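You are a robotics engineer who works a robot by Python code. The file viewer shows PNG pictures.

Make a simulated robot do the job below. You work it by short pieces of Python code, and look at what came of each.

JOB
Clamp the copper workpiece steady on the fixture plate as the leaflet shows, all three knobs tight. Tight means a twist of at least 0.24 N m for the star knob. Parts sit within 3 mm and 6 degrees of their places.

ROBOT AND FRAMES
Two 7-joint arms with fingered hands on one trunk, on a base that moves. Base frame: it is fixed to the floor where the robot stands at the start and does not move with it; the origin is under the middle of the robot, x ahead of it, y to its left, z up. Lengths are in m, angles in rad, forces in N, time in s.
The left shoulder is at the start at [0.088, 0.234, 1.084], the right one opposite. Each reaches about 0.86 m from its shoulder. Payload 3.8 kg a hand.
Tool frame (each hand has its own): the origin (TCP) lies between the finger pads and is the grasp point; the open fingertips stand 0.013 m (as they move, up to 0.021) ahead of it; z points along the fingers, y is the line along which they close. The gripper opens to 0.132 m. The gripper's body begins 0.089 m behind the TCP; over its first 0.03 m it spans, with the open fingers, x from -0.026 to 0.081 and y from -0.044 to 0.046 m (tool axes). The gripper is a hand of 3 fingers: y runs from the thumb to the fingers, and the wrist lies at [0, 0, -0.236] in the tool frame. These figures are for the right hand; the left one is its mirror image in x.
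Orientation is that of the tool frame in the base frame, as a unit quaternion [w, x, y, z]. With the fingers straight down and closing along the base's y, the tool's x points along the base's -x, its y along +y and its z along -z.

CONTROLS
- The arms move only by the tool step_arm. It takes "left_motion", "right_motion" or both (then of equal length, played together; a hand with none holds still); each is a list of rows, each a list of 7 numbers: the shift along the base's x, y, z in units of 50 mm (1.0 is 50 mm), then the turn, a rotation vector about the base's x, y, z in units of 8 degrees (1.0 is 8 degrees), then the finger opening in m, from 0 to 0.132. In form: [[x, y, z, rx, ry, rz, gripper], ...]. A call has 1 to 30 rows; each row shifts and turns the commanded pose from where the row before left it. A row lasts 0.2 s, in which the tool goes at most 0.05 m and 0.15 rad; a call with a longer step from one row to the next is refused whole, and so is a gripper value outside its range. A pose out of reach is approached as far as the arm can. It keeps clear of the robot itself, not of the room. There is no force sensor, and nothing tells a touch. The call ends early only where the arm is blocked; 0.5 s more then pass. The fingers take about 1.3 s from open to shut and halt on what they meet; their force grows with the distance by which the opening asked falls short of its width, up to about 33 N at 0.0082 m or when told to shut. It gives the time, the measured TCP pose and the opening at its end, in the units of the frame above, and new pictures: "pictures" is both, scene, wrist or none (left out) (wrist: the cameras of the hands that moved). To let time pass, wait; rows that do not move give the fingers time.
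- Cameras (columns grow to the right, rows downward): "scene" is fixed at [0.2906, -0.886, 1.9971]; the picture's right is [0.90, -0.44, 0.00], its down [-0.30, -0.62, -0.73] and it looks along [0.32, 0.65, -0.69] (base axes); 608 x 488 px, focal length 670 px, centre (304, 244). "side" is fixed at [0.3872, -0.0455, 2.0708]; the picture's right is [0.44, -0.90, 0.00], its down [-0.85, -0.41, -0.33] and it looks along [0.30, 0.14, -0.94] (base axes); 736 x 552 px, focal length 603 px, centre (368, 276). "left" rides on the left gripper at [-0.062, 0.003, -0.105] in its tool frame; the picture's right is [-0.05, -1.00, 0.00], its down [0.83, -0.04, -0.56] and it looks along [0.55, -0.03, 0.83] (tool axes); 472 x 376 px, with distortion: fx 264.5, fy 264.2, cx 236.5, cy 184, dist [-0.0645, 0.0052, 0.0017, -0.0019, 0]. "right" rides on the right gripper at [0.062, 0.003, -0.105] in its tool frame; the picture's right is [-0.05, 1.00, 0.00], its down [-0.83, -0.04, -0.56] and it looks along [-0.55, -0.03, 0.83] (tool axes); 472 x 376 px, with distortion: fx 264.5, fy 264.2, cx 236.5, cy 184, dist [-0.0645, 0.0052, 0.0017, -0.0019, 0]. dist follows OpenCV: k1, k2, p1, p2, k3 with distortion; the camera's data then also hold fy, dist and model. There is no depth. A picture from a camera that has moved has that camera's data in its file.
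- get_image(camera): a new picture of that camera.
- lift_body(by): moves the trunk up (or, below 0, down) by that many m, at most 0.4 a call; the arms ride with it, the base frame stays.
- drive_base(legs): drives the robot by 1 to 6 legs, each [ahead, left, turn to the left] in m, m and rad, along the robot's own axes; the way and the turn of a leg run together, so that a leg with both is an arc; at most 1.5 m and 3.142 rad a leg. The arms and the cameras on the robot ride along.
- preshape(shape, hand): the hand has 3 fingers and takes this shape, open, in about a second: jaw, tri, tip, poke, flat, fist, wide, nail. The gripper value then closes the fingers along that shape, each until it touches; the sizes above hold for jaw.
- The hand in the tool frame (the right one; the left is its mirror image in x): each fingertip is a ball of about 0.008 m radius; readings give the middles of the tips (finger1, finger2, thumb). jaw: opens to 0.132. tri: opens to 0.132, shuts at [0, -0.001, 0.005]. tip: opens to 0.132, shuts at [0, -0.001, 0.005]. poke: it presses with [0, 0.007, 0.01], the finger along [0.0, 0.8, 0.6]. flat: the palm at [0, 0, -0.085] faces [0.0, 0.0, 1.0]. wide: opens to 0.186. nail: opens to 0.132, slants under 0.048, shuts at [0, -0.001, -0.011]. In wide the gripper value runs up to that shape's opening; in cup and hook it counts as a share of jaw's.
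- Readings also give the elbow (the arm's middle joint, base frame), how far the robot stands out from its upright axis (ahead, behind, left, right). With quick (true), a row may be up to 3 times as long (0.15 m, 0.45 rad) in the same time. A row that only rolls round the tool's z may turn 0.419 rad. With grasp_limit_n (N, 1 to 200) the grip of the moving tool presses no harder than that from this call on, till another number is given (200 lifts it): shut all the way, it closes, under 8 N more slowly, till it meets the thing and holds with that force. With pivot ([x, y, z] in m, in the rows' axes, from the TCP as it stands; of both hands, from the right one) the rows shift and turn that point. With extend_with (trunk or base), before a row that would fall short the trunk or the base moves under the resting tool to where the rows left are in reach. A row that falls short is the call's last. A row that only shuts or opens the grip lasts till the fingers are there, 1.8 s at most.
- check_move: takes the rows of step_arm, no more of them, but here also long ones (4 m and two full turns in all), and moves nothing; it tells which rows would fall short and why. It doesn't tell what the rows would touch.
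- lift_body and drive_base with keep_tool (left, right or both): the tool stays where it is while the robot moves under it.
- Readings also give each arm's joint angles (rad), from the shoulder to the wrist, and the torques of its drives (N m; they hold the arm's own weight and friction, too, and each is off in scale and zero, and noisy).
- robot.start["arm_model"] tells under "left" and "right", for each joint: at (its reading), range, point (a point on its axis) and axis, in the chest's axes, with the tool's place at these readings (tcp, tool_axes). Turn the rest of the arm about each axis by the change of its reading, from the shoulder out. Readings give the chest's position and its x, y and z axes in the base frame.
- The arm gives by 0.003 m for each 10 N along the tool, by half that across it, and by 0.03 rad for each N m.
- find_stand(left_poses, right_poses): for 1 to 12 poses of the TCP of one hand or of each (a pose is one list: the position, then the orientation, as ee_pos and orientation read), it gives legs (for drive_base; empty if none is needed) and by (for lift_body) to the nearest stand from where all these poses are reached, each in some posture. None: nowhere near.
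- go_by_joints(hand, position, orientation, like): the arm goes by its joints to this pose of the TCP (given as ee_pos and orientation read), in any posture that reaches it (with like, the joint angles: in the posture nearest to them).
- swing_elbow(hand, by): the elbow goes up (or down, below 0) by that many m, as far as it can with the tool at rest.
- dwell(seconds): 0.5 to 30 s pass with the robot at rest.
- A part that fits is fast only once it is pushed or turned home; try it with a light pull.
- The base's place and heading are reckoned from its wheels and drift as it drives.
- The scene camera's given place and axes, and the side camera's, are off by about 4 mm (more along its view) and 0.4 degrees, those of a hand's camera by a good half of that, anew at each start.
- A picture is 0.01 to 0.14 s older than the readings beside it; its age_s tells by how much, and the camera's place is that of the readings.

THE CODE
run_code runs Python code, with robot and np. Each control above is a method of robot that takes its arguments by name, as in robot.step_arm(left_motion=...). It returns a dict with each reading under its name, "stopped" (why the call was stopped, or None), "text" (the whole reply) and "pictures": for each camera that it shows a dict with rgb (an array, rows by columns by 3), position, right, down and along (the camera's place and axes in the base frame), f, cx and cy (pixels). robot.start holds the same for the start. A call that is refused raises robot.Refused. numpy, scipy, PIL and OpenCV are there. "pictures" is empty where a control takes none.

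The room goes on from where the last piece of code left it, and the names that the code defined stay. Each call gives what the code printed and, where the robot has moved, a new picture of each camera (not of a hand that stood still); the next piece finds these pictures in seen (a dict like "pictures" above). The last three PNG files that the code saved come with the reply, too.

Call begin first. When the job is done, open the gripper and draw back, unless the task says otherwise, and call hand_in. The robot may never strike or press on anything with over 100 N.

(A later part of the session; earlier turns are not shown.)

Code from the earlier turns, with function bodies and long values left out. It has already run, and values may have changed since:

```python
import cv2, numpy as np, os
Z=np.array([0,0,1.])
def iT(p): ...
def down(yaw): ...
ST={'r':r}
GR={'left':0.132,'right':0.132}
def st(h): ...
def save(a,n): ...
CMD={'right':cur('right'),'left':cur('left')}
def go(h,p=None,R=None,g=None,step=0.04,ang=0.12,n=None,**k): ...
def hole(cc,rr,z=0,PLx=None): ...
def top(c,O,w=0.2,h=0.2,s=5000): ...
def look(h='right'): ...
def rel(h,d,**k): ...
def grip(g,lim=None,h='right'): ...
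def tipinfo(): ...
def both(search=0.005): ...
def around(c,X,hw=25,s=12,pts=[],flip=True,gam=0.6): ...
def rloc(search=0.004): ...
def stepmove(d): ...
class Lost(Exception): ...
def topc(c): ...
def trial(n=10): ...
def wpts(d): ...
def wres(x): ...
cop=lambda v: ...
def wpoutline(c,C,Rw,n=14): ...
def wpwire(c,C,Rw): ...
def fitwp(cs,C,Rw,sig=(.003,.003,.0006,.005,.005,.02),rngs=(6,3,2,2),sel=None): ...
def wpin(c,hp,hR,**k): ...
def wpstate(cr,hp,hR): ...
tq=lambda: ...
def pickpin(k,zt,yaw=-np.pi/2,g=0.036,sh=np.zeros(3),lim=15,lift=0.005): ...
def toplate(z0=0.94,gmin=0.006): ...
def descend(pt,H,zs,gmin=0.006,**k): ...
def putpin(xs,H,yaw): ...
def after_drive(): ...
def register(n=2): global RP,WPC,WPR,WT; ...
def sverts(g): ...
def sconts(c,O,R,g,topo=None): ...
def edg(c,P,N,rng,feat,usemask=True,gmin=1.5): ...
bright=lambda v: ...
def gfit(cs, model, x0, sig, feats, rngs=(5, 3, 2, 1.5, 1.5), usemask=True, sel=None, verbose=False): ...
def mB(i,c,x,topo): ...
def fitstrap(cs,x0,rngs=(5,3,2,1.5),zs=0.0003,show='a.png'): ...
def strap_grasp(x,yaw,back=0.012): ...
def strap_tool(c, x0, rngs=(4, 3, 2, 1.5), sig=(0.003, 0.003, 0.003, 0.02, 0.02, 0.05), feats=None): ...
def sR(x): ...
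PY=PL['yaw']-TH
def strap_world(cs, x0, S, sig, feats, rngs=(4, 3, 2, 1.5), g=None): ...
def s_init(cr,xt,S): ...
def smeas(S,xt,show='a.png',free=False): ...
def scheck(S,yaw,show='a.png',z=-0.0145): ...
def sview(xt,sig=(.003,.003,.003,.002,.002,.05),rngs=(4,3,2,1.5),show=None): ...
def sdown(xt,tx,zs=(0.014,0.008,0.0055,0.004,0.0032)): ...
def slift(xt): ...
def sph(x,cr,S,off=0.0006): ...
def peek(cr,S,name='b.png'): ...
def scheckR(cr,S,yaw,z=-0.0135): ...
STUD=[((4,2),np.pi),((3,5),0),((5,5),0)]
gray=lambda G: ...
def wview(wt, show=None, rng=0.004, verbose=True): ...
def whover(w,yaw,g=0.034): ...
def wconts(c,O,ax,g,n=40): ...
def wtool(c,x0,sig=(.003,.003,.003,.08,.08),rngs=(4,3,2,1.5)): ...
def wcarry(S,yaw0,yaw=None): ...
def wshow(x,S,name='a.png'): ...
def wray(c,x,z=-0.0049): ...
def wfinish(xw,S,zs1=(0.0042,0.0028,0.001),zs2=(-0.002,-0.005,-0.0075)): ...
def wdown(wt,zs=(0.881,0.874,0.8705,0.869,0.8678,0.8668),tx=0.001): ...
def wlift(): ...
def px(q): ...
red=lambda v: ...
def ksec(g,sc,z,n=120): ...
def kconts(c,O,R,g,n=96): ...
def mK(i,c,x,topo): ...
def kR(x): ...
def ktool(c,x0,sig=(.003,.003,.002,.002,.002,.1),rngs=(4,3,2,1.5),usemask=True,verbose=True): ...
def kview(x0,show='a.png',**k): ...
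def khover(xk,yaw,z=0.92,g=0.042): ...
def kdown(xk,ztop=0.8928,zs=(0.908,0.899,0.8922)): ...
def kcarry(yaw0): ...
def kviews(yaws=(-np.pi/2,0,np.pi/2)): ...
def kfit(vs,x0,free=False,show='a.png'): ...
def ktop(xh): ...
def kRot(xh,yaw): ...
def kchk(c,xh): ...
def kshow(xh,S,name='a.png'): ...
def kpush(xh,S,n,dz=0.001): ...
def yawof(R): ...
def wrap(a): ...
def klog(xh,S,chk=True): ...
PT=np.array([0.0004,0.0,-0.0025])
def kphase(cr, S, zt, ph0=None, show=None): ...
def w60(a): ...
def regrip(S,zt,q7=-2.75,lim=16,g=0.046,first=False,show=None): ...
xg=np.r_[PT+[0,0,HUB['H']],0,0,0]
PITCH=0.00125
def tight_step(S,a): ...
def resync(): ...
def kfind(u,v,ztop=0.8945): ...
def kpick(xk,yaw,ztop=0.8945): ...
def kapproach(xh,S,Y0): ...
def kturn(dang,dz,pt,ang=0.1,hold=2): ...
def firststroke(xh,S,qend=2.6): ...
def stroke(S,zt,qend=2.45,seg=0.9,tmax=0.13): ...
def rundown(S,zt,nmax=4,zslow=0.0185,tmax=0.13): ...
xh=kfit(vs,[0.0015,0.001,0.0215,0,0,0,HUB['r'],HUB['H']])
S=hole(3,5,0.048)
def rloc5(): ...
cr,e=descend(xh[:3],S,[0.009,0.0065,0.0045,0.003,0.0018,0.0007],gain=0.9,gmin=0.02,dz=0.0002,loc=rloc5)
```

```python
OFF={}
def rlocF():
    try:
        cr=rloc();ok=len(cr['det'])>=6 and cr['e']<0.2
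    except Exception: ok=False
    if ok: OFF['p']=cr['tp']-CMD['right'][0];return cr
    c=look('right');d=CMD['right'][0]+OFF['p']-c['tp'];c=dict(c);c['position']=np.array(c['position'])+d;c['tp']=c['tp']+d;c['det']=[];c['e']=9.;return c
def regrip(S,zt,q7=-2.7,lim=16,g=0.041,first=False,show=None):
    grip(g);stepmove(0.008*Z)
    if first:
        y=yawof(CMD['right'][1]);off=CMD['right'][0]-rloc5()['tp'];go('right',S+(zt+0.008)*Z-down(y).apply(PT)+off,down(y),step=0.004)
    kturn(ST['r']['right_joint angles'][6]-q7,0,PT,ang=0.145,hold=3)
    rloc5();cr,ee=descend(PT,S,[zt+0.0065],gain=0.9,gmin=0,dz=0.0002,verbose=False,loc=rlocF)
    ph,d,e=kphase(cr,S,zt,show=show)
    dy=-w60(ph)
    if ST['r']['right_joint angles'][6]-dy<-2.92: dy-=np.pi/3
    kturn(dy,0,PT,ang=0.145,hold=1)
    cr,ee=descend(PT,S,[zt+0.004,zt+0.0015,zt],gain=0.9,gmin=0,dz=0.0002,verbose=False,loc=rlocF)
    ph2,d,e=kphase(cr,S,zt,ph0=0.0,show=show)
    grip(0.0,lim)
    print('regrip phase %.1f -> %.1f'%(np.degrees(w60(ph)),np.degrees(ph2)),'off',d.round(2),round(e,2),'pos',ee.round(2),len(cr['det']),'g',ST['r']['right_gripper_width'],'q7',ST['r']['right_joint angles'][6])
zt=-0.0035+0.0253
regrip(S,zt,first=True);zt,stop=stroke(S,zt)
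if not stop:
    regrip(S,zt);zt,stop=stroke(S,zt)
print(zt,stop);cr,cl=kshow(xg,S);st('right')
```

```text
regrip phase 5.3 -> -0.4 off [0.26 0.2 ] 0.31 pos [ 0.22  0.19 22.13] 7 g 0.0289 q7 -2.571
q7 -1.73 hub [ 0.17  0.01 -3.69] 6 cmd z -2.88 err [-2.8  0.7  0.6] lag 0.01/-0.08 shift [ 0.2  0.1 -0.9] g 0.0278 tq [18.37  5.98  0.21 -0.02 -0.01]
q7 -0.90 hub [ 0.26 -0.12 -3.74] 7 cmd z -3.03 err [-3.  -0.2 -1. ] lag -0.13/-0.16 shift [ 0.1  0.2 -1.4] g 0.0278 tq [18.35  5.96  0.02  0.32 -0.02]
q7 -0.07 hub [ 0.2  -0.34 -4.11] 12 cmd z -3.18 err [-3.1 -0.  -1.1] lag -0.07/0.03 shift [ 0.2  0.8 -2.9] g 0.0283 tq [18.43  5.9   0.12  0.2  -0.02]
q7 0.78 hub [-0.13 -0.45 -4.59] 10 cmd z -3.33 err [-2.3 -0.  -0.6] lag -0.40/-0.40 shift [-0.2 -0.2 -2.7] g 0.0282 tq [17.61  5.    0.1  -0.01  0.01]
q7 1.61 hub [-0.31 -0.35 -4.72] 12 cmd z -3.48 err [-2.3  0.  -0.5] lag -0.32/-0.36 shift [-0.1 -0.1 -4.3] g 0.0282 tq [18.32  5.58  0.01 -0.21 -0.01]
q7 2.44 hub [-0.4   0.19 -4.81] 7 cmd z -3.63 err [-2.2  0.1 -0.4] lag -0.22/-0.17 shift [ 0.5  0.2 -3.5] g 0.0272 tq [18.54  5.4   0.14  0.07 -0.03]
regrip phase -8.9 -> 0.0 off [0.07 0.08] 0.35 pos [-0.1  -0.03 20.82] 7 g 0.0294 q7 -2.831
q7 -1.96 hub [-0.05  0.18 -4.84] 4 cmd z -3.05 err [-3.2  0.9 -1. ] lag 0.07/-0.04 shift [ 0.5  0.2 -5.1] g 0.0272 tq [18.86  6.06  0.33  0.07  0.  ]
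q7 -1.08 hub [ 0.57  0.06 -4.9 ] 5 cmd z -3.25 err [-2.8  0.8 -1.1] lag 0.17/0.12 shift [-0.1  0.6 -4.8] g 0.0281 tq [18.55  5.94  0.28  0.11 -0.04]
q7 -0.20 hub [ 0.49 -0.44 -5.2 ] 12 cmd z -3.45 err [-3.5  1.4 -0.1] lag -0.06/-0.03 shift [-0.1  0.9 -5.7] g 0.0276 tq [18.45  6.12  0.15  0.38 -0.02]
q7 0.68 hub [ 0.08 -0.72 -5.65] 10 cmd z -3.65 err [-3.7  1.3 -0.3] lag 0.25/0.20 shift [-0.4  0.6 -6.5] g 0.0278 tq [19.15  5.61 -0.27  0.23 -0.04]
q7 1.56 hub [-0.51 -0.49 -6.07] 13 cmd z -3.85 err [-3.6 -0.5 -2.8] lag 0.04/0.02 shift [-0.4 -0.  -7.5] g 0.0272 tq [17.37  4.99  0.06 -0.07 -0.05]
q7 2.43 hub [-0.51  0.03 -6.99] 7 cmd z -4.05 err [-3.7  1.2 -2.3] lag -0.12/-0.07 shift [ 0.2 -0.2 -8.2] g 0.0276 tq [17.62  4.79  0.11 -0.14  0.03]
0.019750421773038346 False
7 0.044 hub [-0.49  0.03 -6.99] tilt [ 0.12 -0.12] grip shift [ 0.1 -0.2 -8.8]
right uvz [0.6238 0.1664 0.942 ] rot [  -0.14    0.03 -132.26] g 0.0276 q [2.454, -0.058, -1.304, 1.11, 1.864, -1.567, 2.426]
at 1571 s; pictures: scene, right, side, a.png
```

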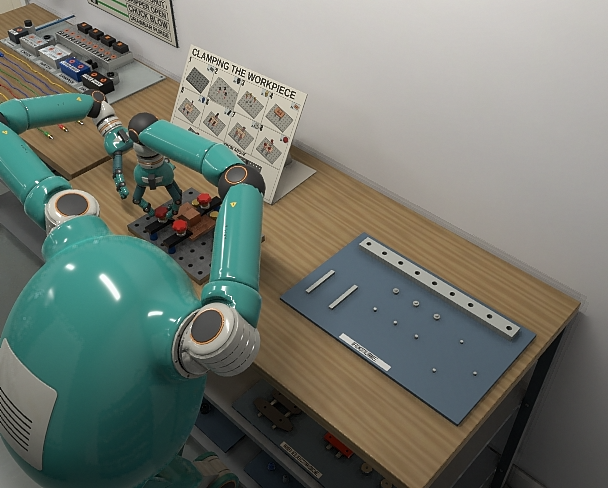

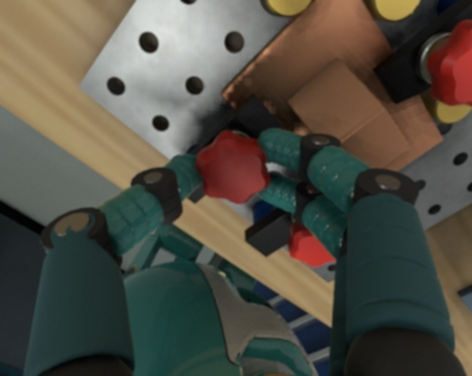

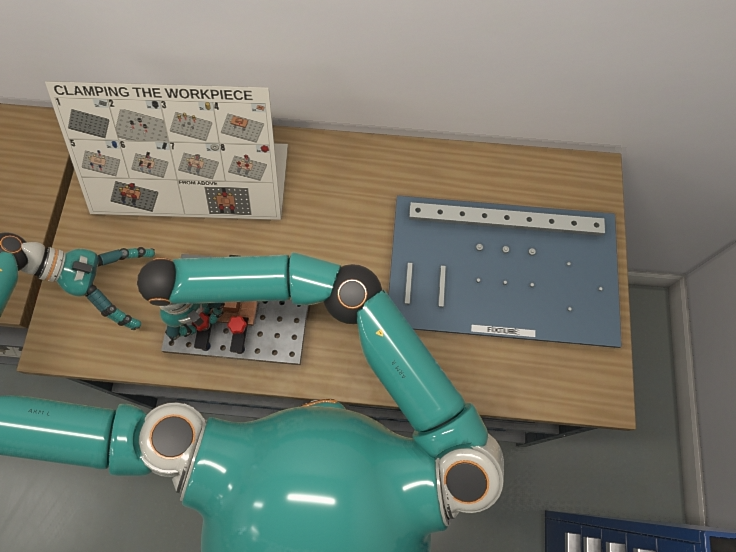

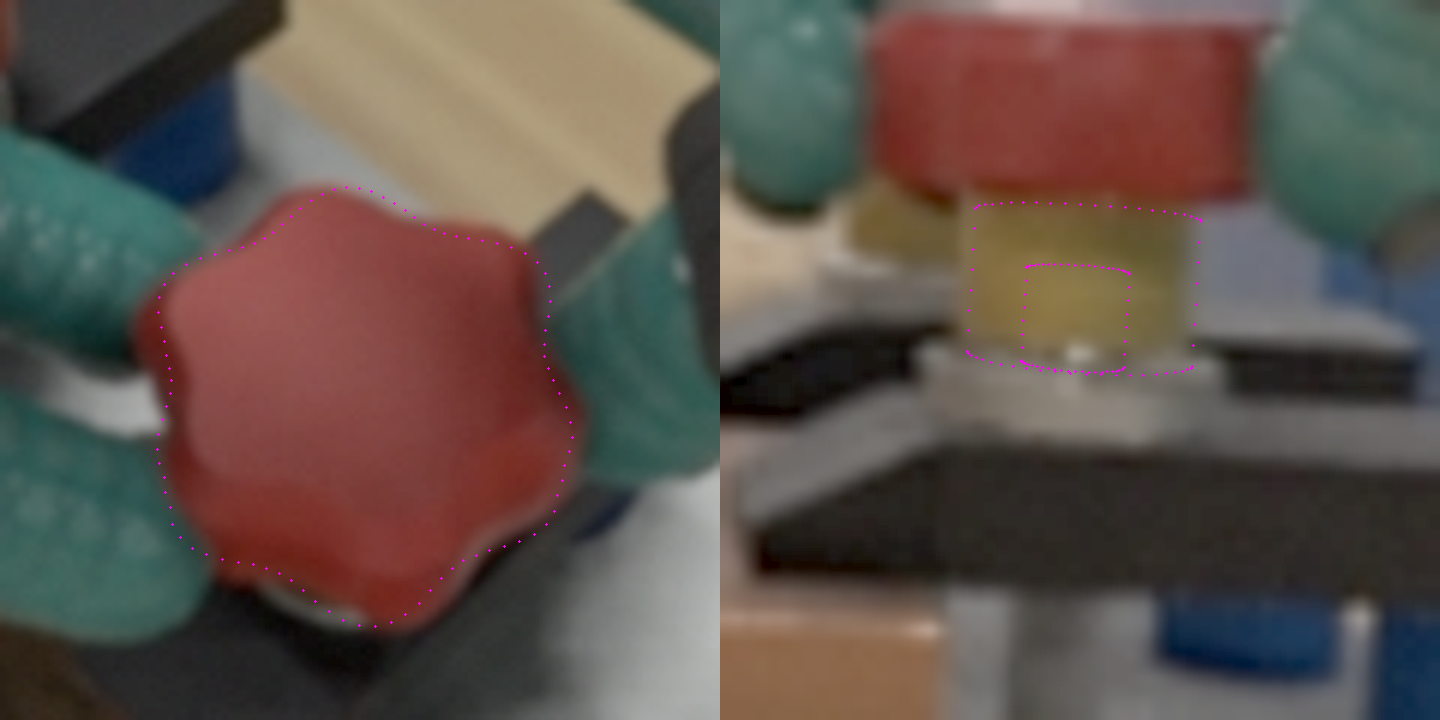

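```python
def stroke(S,zt,qend=2.45,seg=0.9,tmax=0.13):
    q=ST['r']['right_joint angles'][6];tot=qend-q;n=int(np.ceil(tot/seg));a=tot/n
    for i in range(n):
        kturn(-a,-0.4*PITCH*a/6.283,PT,ang=0.12);zt-=PITCH*a/6.283
        e,sh,cr=klog(xg,S)
        if abs(tq()[6])>tmax or abs(sh[2])>13 or ST['r']['stopped']: return zt,True
    return zt,False
zt,stop=rundown(S,zt,3)
print(zt,stop);cr,cl=kshow(xg,S);st('right')
```

```text
regrip phase -14.9 -> -0.1 off [0.26 0.03] 0.25 pos [-0.2  -0.07 20.61] 7 g 0.0272 q7 -1.888
q7 -1.02 hub [ 0.35 -0.2  -5.02] 6 cmd z -2.53 err [-1.9  0.6 -1.7] lag 0.04/0.10 shift [ 0.3  0.3 -2.8] g 0.027 tq [18.34  6.03  0.15 -0.04 -0.01]
q7 -0.15 hub [ 0.4  -0.47 -5.26] 11 cmd z -2.58 err [-2.8  0.3 -2.9] lag 0.10/0.22 shift [ 0.3  1.  -3.4] g 0.0269 tq [18.64  5.81 -0.13 -0.35  0.  ]
q7 0.72 hub [-0.1  -0.84 -5.68] 11 cmd z -2.63 err [-3.6  0.4 -2.3] lag -0.05/-0.17 shift [ 0.4  0.5 -2.8] g 0.0269 tq [18.15  5.37 -0.07 -0.45  0.03]
q7 1.58 hub [-0.58 -0.62 -5.94] 11 cmd z -2.68 err [-3.7  0.6 -2.5] lag -0.42/-0.43 shift [ 0.9  0.2 -1.7] g 0.0267 tq [17.92  5.29 -0.27 -0.44  0.01]
q7 2.44 hub [-0.75 -0.06 -6.2 ] 6 cmd z -2.73 err [-3.6  1.7 -2.3] lag -0.08/-0.06 shift [ 1.2  0.1 -3.3] g 0.0266 tq [18.38  5.09  0.35 -0.97  0.  ]
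regrip phase -9.4 -> 0.1 off [-0.03  0.15] 0.36 pos [-0.11 -0.23 18.65] 7 g 0.0272 q7 -2.824
q7 -2.39 hub [-0.39 -0.29 -7.03] 7 cmd z -3.66 err [-3.4  1.5 -2.4] lag -0.21/-0.14 shift [ 0.4 -0.5 -2.8] g 0.0265 tq [18.86  6.22 -0.34  0.56 -0.02]
q7 -1.96 hub [-0.28 -0.13 -7.41] 4 cmd z -3.71 err [-2.5  0.5 -2.5] lag 0.01/0.03 shift [-0.2 -0.4 -3.6] g 0.0272 tq [19.23  5.69 -0.44  0.13 -0.02]
q7 -1.52 hub [ 0.25  0.08 -7.1 ] 4 cmd z -3.76 err [-3.3  1.1 -2.6] lag -0.24/-0.26 shift [-0.3  0.2 -4.1] g 0.0267 tq [20.44  6.41 -0.48  0.44  0.04]
q7 -1.07 hub [-0.15  0.27 -6.92] 5 cmd z -3.81 err [-3.7  1.  -2.4] lag -0.05/0.00 shift [-0.3 -0.3 -4. ] g 0.0267 tq [20.77  6.11 -0.26  0.05  0.02]
q7 -0.64 hub [ 0.09  0.1  -7.04] 8 cmd z -3.86 err [-3.5  1.3 -2.3] lag -0.16/-0.22 shift [-0.1  0.1 -5.8] g 0.0254 tq [20.09  6.52 -0.47  0.07  0.04]
q7 -0.20 hub [ 0.18  0.02 -7.25] 13 cmd z -3.91 err [-3.4  1.2 -2.5] lag -0.04/-0.09 shift [-0.4  0.5 -6.6] g 0.0254 tq [19.    5.78 -0.19 -0.47  0.02]
q7 0.24 hub [ 0.37 -0.03 -7.33] 11 cmd z -3.96 err [-3.3  1.3 -2.6] lag -0.03/-0.08 shift [-0.2 -0.6 -3.2] g 0.0248 tq [18.58  5.54 -0.32 -0.37  0.05]
q7 0.68 hub [ 0.31 -0.12 -7.49] 11 cmd z -4.01 err [-4.1  0.1 -2.5] lag -0.14/-0.06 shift [-0.4  0.1 -6. ] g 0.0248 tq [18.21  5.54 -0.23 -0.42  0.  ]
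q7 1.12 hub [ 0.2  -0.22 -7.77] 14 cmd z -4.06 err [-4.  -0.1 -2.6] lag -0.16/-0.16 shift [ 0.5 -0.4 -4.3] g 0.0247 tq [19.08  5.44  0.23 -0.75  0.04]
q7 1.56 hub [ 0.26 -0.35 -7.65] 12 cmd z -4.11 err [-3.8 -0.3 -2.5] lag -0.48/-0.47 shift [ 0.5 -0.8 -5.7] g 0.0247 tq [18.24  5.67  0.17 -0.76  0.04]
q7 1.99 hub [ 0.29 -0.46 -7.78] 6 cmd z -4.16 err [-3.1  0.7 -2.8] lag -0.44/-0.47 shift [ 0.7 -0.6 -7.2] g 0.0254 tq [18.27  5.45  0.45 -0.53  0.05]
q7 2.43 hub [ 0.02 -0.39 -7.98] 7 cmd z -4.21 err [-3.3  0.6 -2.8] lag -0.26/-0.27 shift [ 0.4 -0.9 -8.1] g 0.0253 tq [19.37  5.85  0.14  0.03  0.05]
regrip phase -14.1 -> -0.2 off [0.22 0.01] 0.23 pos [-0.    0.35 17.86] 7 g 0.0282 q7 -1.878
q7 -1.45 hub [ 0.61  0.22 -8.13] 4 cmd z -4.15 err [-1.6  1.1 -3.8] lag -0.22/-0.17 shift [-0.6  0.6 -5.6] g 0.028 tq [19.61  5.97  0.67 -0.32  0.1 ]
q7 -1.02 hub [ 0.84 -0.14 -7.91] 6 cmd z -4.20 err [-1.5  1.  -3.8] lag 0.04/0.02 shift [-0.4  0.9 -7. ] g 0.0275 tq [18.77  6.17  0.28  0.22  0.12]
q7 -0.59 hub [ 0.52 -0.66 -8.11] 8 cmd z -4.25 err [-1.7  0.6 -3.8] lag 0.14/0.09 shift [ -0.6   1.1 -10.1] g 0.0274 tq [18.51  6.19  0.13  0.25  0.18]
0.017579802642049967 True
8 0.059 hub [ 0.52 -0.65 -8.12] tilt [0.34 0.17] grip shift [-0.4  1.5 -8.1]
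right uvz [0.6262 0.1661 0.9403] rot [ 0.06  0.35 41.76] g 0.0274 q [2.365, -0.098, -1.134, 1.093, 1.684, -1.709, -0.592]
at 1651 s; pictures: scene, right, side, a.png
```

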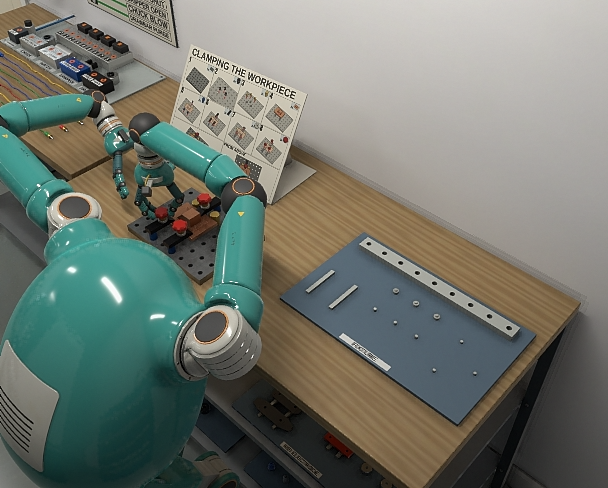

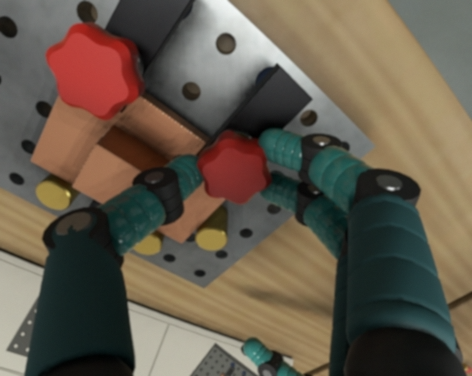

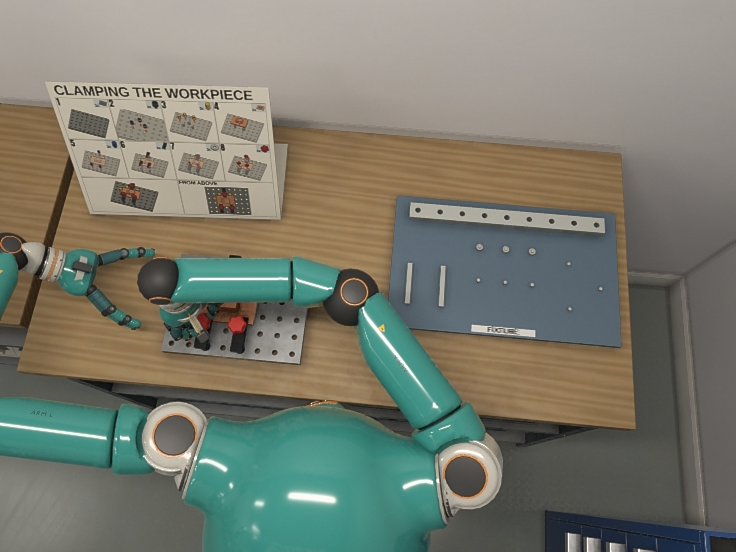

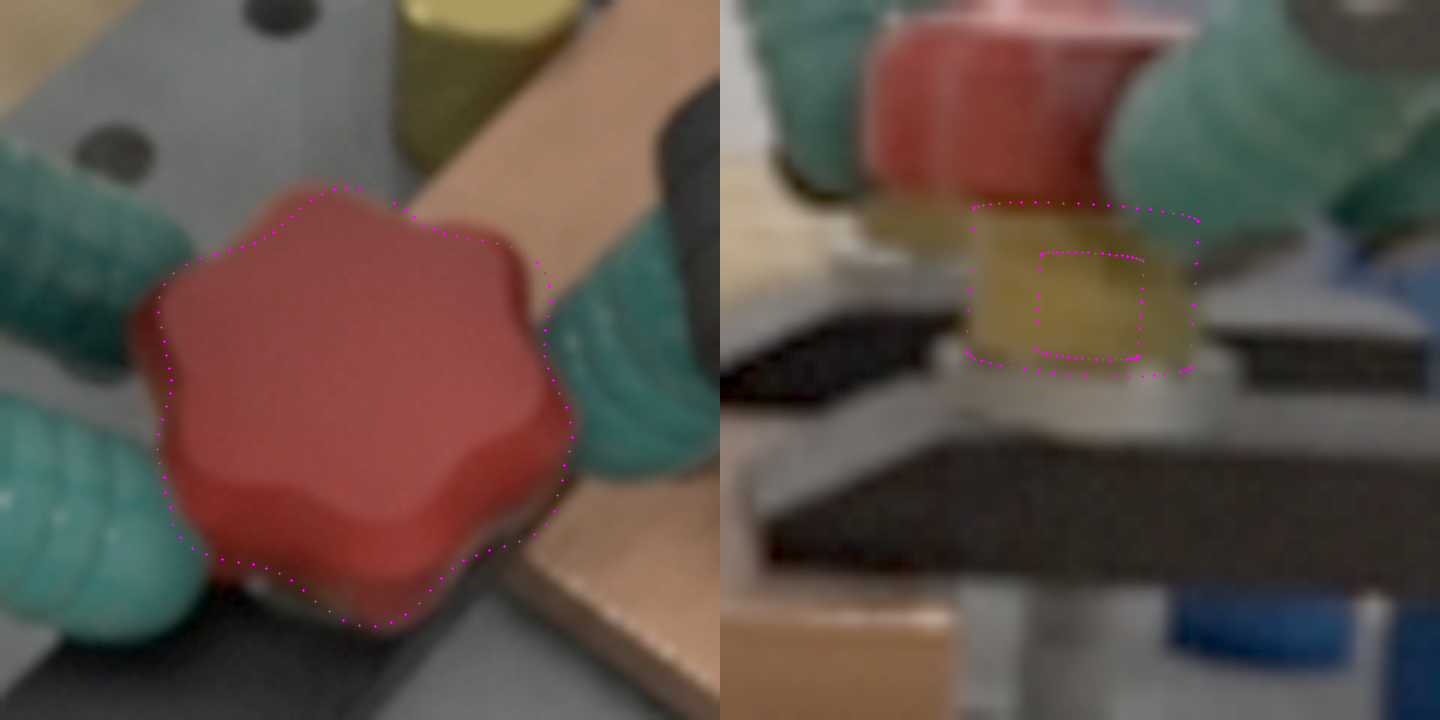

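```python
ST['r']=robot.dwell(seconds=0.5);st('right');tipinfo();print(iT(S),zt,GR)
ts=[]
for i in range(6):
    r=robot.dwell(seconds=0.5);ts.append(r['right_joint torques'][6])
print(ts)
```

```text
right uvz [0.6262 0.1661 0.9403] rot [ 0.06  0.35 41.92] g 0.0274 q [2.365, -0.098, -1.134, 1.093, 1.684, -1.709, -0.593]
g 0.0274 tips [[12.2, 19.6, 5.5], [-12.3, 20.0, 4.5], [0.7, -22.3, 4.5]] err (array([-1.7,  0.6, -3.8]), array([-0.06,  0.34,  0.25]))
[0.6249 0.1665 0.9255] 0.017579802642049967 {'left': 0.132, 'right': 0.0}
[0.21, 0.22, 0.19, 0.18, 0.2, 0.19]
at 1654 s; pictures: scene, side
```

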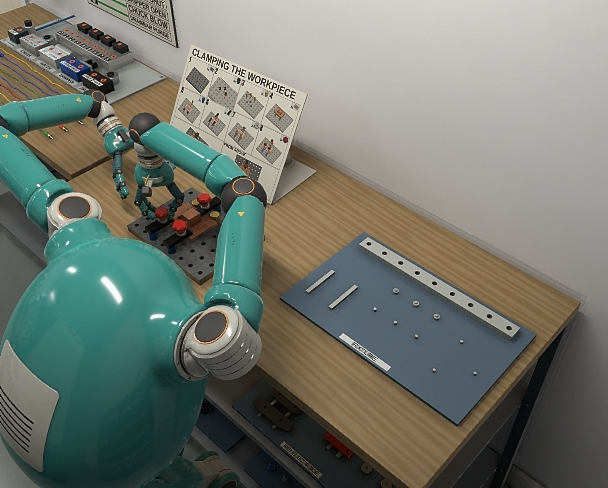

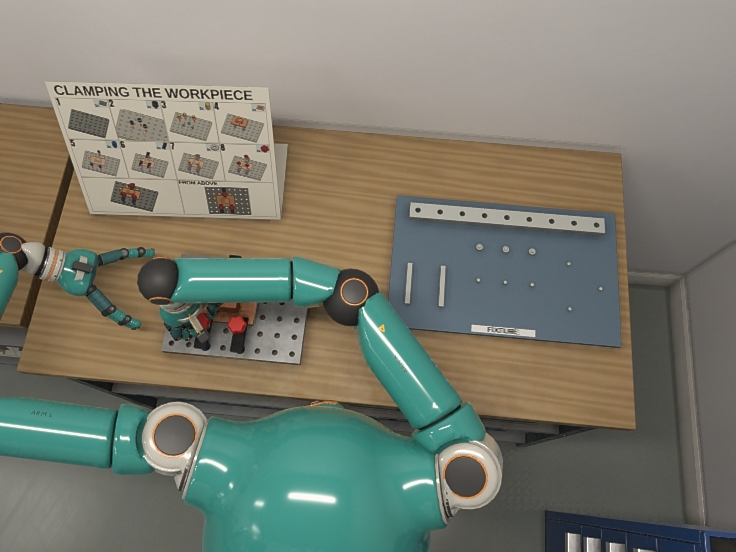

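```python
print(S, zt, xg, PT)
print(tq())
```

```text
[0.5243 0.3786 0.9255] 0.017579802642049967 [0.0004 0.     0.0229 0.     0.     0.    ] [ 0.0004  0.     -0.0025]
[19.22 10.06  5.91 -3.67  0.07  0.27  0.17]
at 1654 s; pictures: none, as the robot has not moved
```

```python
def tqm(n=4):
    v=[robot.dwell(seconds=0.5)['right_joint torques'] for i in range(n)]
    return np.mean(v,0)
grip(0.0,28)
print(tqm()[6])
e,sh,cr=klog(xg,S)
for i in range(4):
    t,sh,cr=tight_step(S,0.15)
    m=tqm(3)[6];print('   mean tq7 %.3f'%m)
    if m>0.42: break
```

```text
0.14750000000000002
q7 -0.59 hub [ 0.73 -0.87 -8.26] 8 cmd z -4.25 err [-3.2 -0.2 -4.6] lag 0.11/0.09 shift [-0.5  1.7 -8.1] g 0.0264 tq [18.64  6.24  0.14  0.48  0.15]
q7 -0.45 hub [ 0.66 -1.02 -8.19] 10 cmd z -4.25 err [-3.1 -0.2 -4.5] lag 0.44/0.37 shift [-0.3  1.3 -7.9] g 0.0264 tq [20.01  6.85 -0.23  0.71  0.22]
   mean tq7 0.223
q7 -0.29 hub [ 0.59 -1.05 -8.15] 14 cmd z -4.25 err [-3.3 -0.3 -4.5] lag 0.39/0.39 shift [-0.4  1.7 -9.3] g 0.0264 tq [20.88  6.98 -0.42  0.74  0.21]
   mean tq7 0.250
q7 -0.14 hub [ 0.37 -1.13 -8.18] 11 cmd z -4.25 err [-3.5 -0.3 -4.5] lag 0.10/0.02 shift [-0.  -0.  -5.1] g 0.0264 tq [20.5   6.93 -0.4   0.78  0.27]
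   mean tq7 0.280
q7 0.01 hub [ 0.26 -1.18 -8.3 ] 13 cmd z -4.25 err [-3.6 -0.3 -4.6] lag 0.30/0.38 shift [ 0.1 -0.1 -5.9] g 0.0263 tq [20.12  6.55 -0.51  0.73  0.27]
   mean tq7 0.283
at 1667 s; pictures: scene, right, side
```

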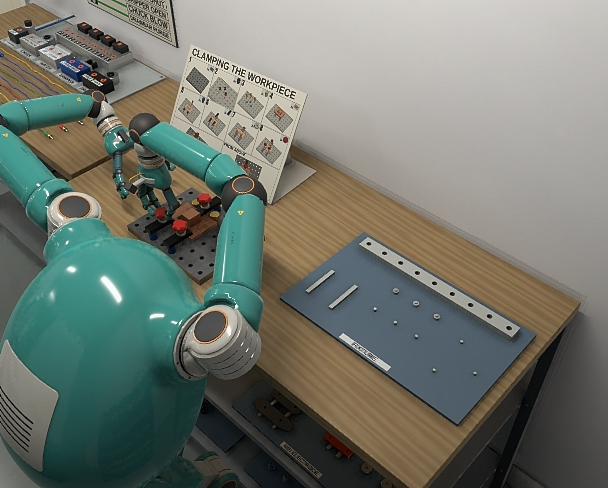

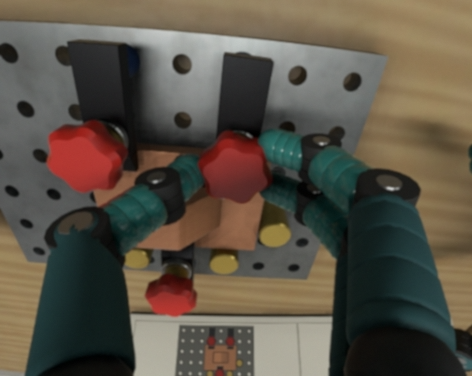

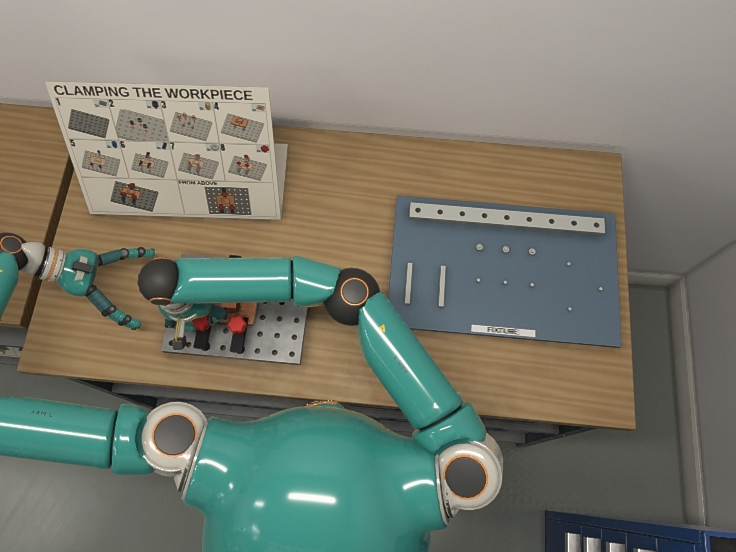

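```python
print(STUD)
for i in range(5):
    t,sh,cr=tight_step(S,0.2)
    m=tqm(4)[6];print('   mean tq7 %.3f'%m)
    if m>0.44: break
save(around(cr,S+0.0*Z,110,4,None,gam=0.7),'a.png')
```

```text
[((4, 2), 3.141592653589793), ((3, 5), 0), ((5, 5), 0)]
q7 0.21 hub [-0.   -1.22 -8.38] 12 cmd z -4.25 err [-2.9  0.1 -3. ] lag 0.23/0.15 shift [-0.5  0.5 -7.3] g 0.0263 tq [19.88  6.33 -0.42  0.72  0.33]
   mean tq7 0.312
q7 0.40 hub [-0.29 -1.33 -8.29] 11 cmd z -4.25 err [-3.1  0.1 -2.9] lag 0.58/0.54 shift [-0.7  1.2 -8.9] g 0.0263 tq [19.64  6.51 -0.3  -0.21  0.35]
   mean tq7 0.315
q7 0.59 hub [-0.47 -1.22 -8.24] 11 cmd z -4.25 err [-3.2  0.2 -2.9] lag 1.06/0.99 shift [ -0.1   0.9 -11.4] g 0.0263 tq [20.06  6.1  -0.63  0.07  0.48]
   mean tq7 0.470
Traceback (most recent call last):
  File "code185", line 6, in <module>
    save(around(cr,S+0.0*Z,110,4,None,gam=0.7),'a.png')
         ~~~~~~^^^^^^^^^^^^^^^^^^^^^^^^^^^^^^^
  File "code30", line 10, in around
    m=proj(c,X)[0].round().astype(int);return mark(c,pts,(m[0]-hw,m[1]-hw,m[0]+hw,m[1]+hw),s,flip,gam=gam)
                                              ~~~~^^^^^^^^^^^^^^^^^^^^^^^^^^^^^^^^^^^^^^^^^^^^^^^^^^^^^^^^
  File "code25", line 35, in mark
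    for q in pts: cv2.circle(im,(int((q[0]-box[0]+.5)*s),int((q[1]-box[1]+.5)*s)),1,col,-1)
             ^^^
TypeError: 'NoneType' object is not iterable
at 1677 s; pictures: scene, right, side
```

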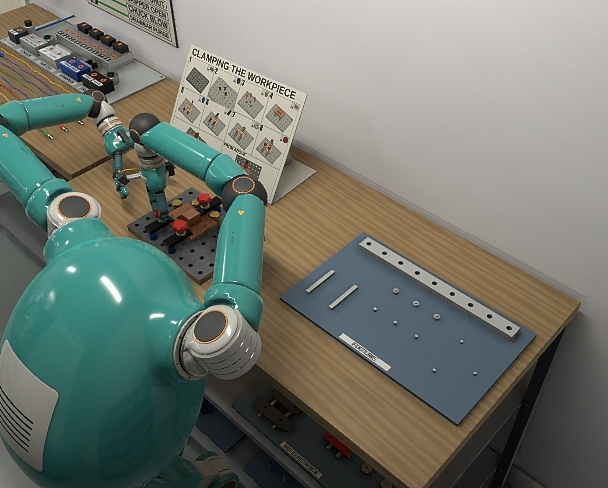

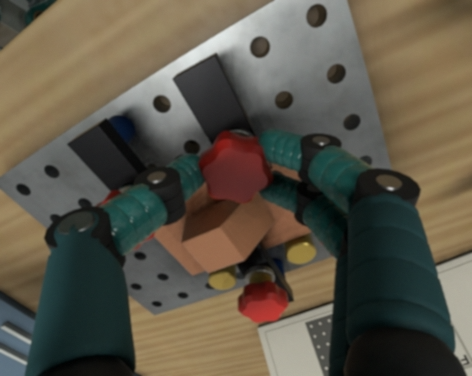

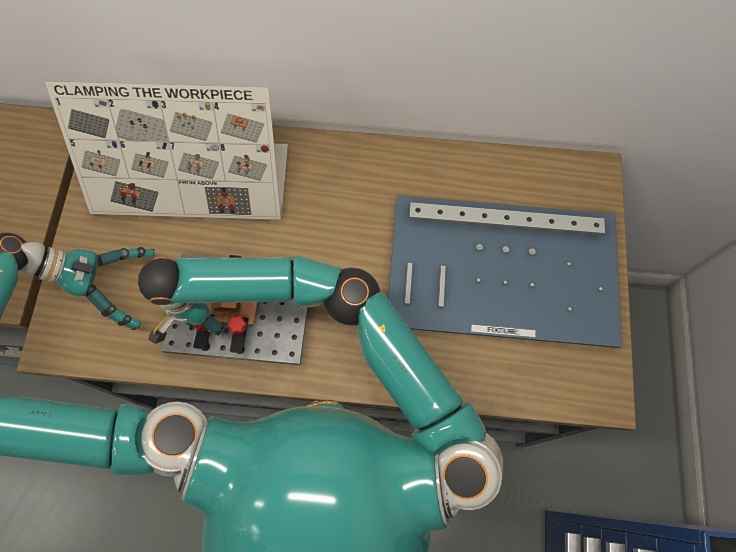

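```python
cr,cl=both()
save(np.hstack([around(cr,S,110,4,[],gam=0.7),around(cl,S+0.02*Z,110,4,[],gam=0.7)]),'a.png')
print(tqm(6)[6])
print([scheckR(cr,hole(*k,0.048),y) for k,y in STUD[1:2]])
```

```text
0.4766666666666666
strap [  0.79   0.17 -13.99] [-0.04 -0.04 -2.52] 0.16 96 11
[(array([ 0.0008,  0.0002, -0.014 , -0.0008, -0.0007, -0.0439]), array([[268.5985, 169.223 ],
       [266.6232, 170.0263],
       [264.6545, 170.827 ],
       [262.6924, 171.625 ],
       [260.7368, 172.4204],
       [258.7877, 173.2132],
       [256.8453, 174.0034],
       [254.9095, 174.7909],
       [252.9803, 175.5757],
       [251.0577, 176.3579],
       [249.1418, 177.1374],
       [247.2326, 177.9143],
       [245.33  , 178.6885],
       [243.4341, 179.46  ],
       [241.5449, 180.2289],
       [239.6623, 180.9951],
       [234.8224, 180.0386],
       [233.4307, 178.5977],
       [232.0062, 177.1231],
       [230.548 , 175.6136],
       [229.0547, 174.068 ],
       [225.4811, 169.5166],
       [224.6303, 168.0626],
       [223.7736, 166.5987],
       [222.9111, 165.1249],
       [222.0427, 163.6411],
       [221.1683, 162.1471],
       [220.2879, 160.6431],
       [219.4014, 159.1287],
       [218.5089, 157.6041],
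       [217.6102, 156.069 ],
       [216.7053, 154.5234],
       [215.7941, 152.9673],
       [214.8767, 151.4005],
       [213.9529, 149.823 ],
       [213.0228, 148.2347],
       [212.0862, 146.6355],
       [211.1431, 145.0254],
       [210.1935, 143.4042],
       [209.2373, 141.7718],
       [208.2745, 140.1283],
       [207.305 , 138.4734],
       [206.3287, 136.8072],
       [205.3457, 135.1295],
       [204.3558, 133.4403],
       [203.3591, 131.7394],
       [202.3554, 130.0268],
       [201.3448, 128.3025],
       [200.3271, 126.5663],
       [199.3023, 124.8181],
       [198.2704, 123.0579],
       [197.2313, 121.2855],
       [196.185 , 119.501 ],
       [195.1314, 117.7041],
       [194.0705, 115.895 ],
       [193.0022, 114.0733],
       [191.9264, 112.2391],
       [190.8432, 110.3924],
       [189.7524, 108.5329],
       [188.6541, 106.6607],
       [187.5481, 104.7756],
       [186.4344, 102.8775],
       [185.3131, 100.9665],
       [184.1839,  99.0424],
       [183.0469,  97.1051],
       [181.902 ,  95.1545],
       [180.7492,  93.1906],
       [179.5885,  91.2134],
       [178.4197,  89.2226],
       [177.2429,  87.2183],
       [176.0579,  85.2004],
       [174.8648,  83.1688],
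       [173.6635,  81.1234],
       [178.6329,  72.4476],
       [180.3341,  71.52  ],
       [182.0416,  70.59  ],
       [183.7555,  69.6575],
       [185.4757,  68.7227],
       [187.2022,  67.7854],
       [188.935 ,  66.8458],
       [190.6742,  65.9038],
       [192.4197,  64.9595],
       [194.1715,  64.0128],
       [195.9296,  63.0638],
       [197.694 ,  62.1125],
       [199.4647,  61.1589],
       [201.2417,  60.203 ],
       [203.025 ,  59.2448],
       [204.8146,  58.2844],
       [206.6104,  57.3218],
       [208.4125,  56.357 ],
       [210.2209,  55.3899],
       [212.0355,  54.4207],
       [213.8563,  53.4493],
       [218.2126,  55.3087],
       [219.2783,  57.5036],
       [220.3361,  59.6836],
       [221.3861,  61.8489],
       [222.4284,  63.9995],
       [223.4629,  66.1354],
       [224.4898,  68.2568],
       [225.5091,  70.3636],
       [226.5209,  72.4561],
       [227.5251,  74.5343],
       [228.5219,  76.5982],
       [229.5113,  78.648 ],
       [230.4933,  80.6837],
       [231.4681,  82.7054],
       [232.4356,  84.7132],
       [233.3959,  86.7072],
       [234.3491,  88.6874],
       [235.2953,  90.654 ],
       [236.2344,  92.6071],
       [237.1665,  94.5466],
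       [238.0917,  96.4728],
       [239.0101,  98.3857],
       [239.9217, 100.2853],
       [240.8265, 102.1718],
       [241.7245, 104.0453],
       [242.616 , 105.9059],
       [243.5008, 107.7535],
       [244.3791, 109.5884],
       [245.2509, 111.4107],
       [246.1162, 113.2203],
       [246.9752, 115.0174],
       [247.8278, 116.8021],
       [248.6742, 118.5745],
       [249.5143, 120.3346],
       [250.3482, 122.0826],
       [251.1759, 123.8185],
       [251.9976, 125.5425],
       [252.8133, 127.2546],
       [253.623 , 128.9548],
       [254.4267, 130.6434],
       [255.2245, 132.3203],
       [256.0166, 133.9857],
       [256.8028, 135.6397],
       [257.5833, 137.2823],
       [258.3581, 138.9136],
       [259.1273, 140.5337],
       [259.8908, 142.1427],
       [260.6488, 143.7407],
       [261.4014, 145.3278],
       [262.1484, 146.904 ],
       [262.8901, 148.4695],
       [263.6264, 150.0242],
       [264.3574, 151.5684],
       [265.0831, 153.1021],
       [265.8036, 154.6253],
       [266.5189, 156.1382],
       [267.2291, 157.6408],
       [267.9342, 159.1332],
       [268.6342, 160.6156],
       [269.3293, 162.0879],
       [270.0194, 163.5502],
       [243.8459, 144.2148],
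       [243.177 , 142.9615],
       [242.2624, 141.8394],
       [241.1323, 140.8889],
       [239.8253, 140.1446],
       [238.3869, 139.634 ],
       [236.8679, 139.376 ],
       [235.3223, 139.3804],
       [233.8053, 139.6469],
       [232.3709, 140.1657],
       [231.0696, 140.9175],
       [229.9469, 141.8746],
       [229.0411, 143.0022],
       [228.3823, 144.2597],
       [229.2645, 151.0085],
       [230.1949, 152.0587],
       [231.3142, 152.9389],
       [232.5859, 153.622 ],
       [233.9692, 154.0876],
       [235.4202, 154.3216],
       [236.8932, 154.3171],
       [238.3421, 154.0742],
       [239.7212, 153.6002],
       [240.9868, 152.9093],
       [242.0984, 152.0225],
       [243.0197, 150.9669],
       [230.0868, 143.6397],
       [231.1721, 144.6432],
       [232.4467, 145.4286],
       [233.8609, 145.9672],
       [235.3602, 146.2391],
       [236.8873, 146.2346],
       [238.3841, 145.9539],
       [239.7934, 145.4071],
       [241.061 , 144.6144],
       [242.1374, 143.6049]]))]
at 1680 s; pictures: scene, side, a.png
```

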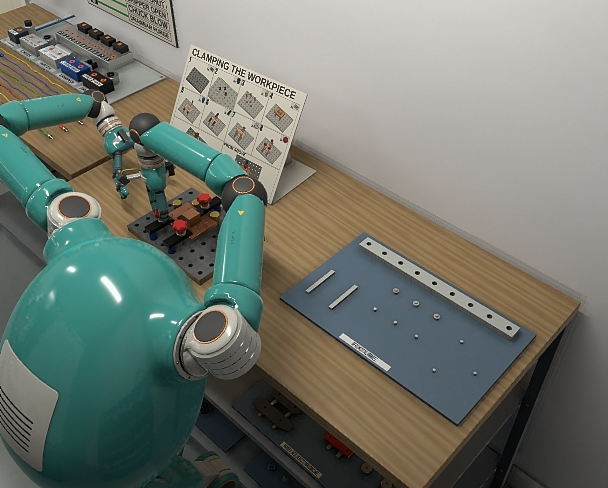

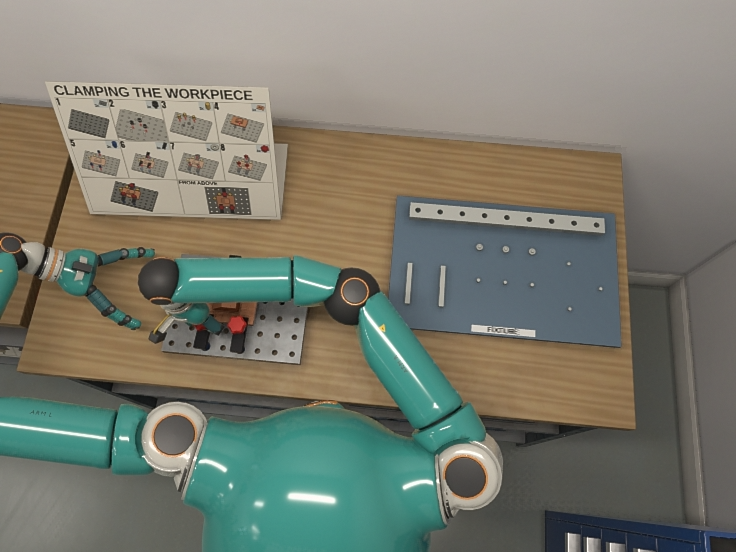

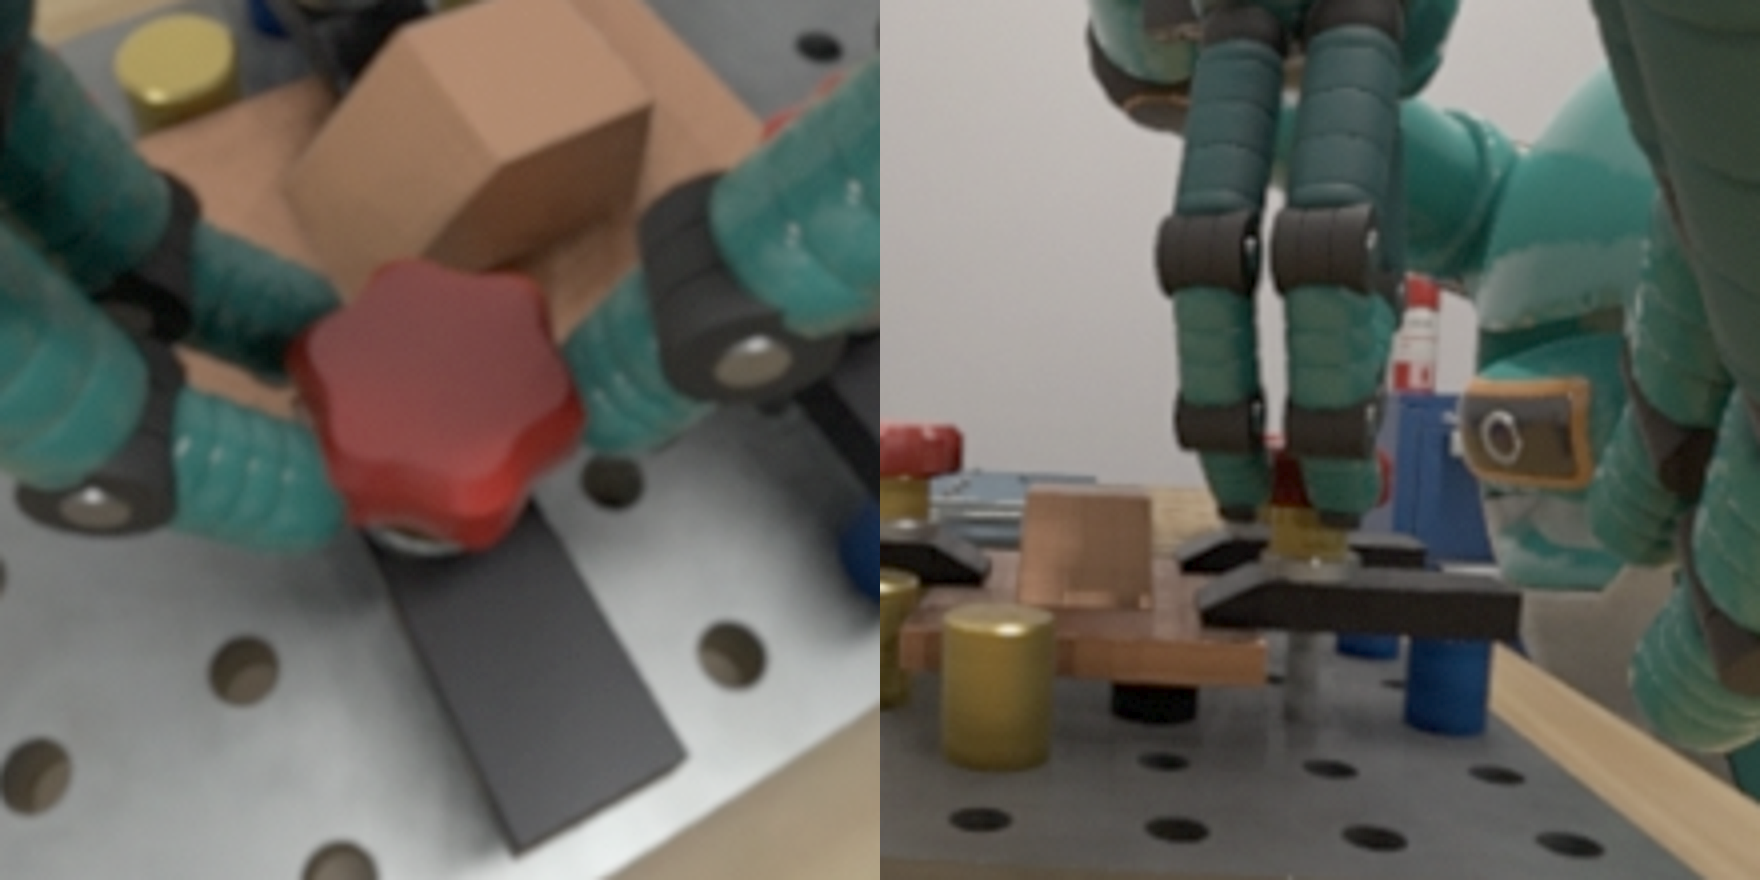

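```python
grip(0.041)
print('open tq7',tqm(4)[6])
resync()
rel('right',0.04*Z,step=0.008)
resync()
print(st() if False else ST['r']['right_joint angles'])
p=hole(4.5,4.3,0.135)
go('right',CMD['right'][0]+0.02*Z,step=0.02)
go('right',p,down(PY),step=0.02)
grip(0.12)
cr=rloc();print(len(cr['det']),cr['e'])
res=[scheckR(cr,hole(*k,0.048),y) for k,y in STUD]
save(top(cr) if False else around(cr,hole(4,3.7,0.03),150,4,np.vstack([r[1] for r in res]),gam=0.7),'a.png')
```

```text
open tq7 -0.01
resync (array([-1.3,  0.8, -3.1]), array([ 0.08,  0.47, -0.27]))
resync (array([-2.1, -2.2,  0.7]), array([0., 0., 0.]))
[2.456, -0.077, -1.115, 1.045, 1.763, -1.738, 0.588]
26 0.06432159022630993
strap [  0.09  -0.26 -13.48] [  0.     0.   179.16] 0.3 41 26
strap [ -0.01   0.88 -13.54] [ 0.01 -0.   -1.82] 0.17 67 26
strap [  0.3   -0.55 -13.63] [-0.03 -0.01 -0.6 ] 0.13 74 26
at 1688 s; pictures: scene, right, side, a.png
```

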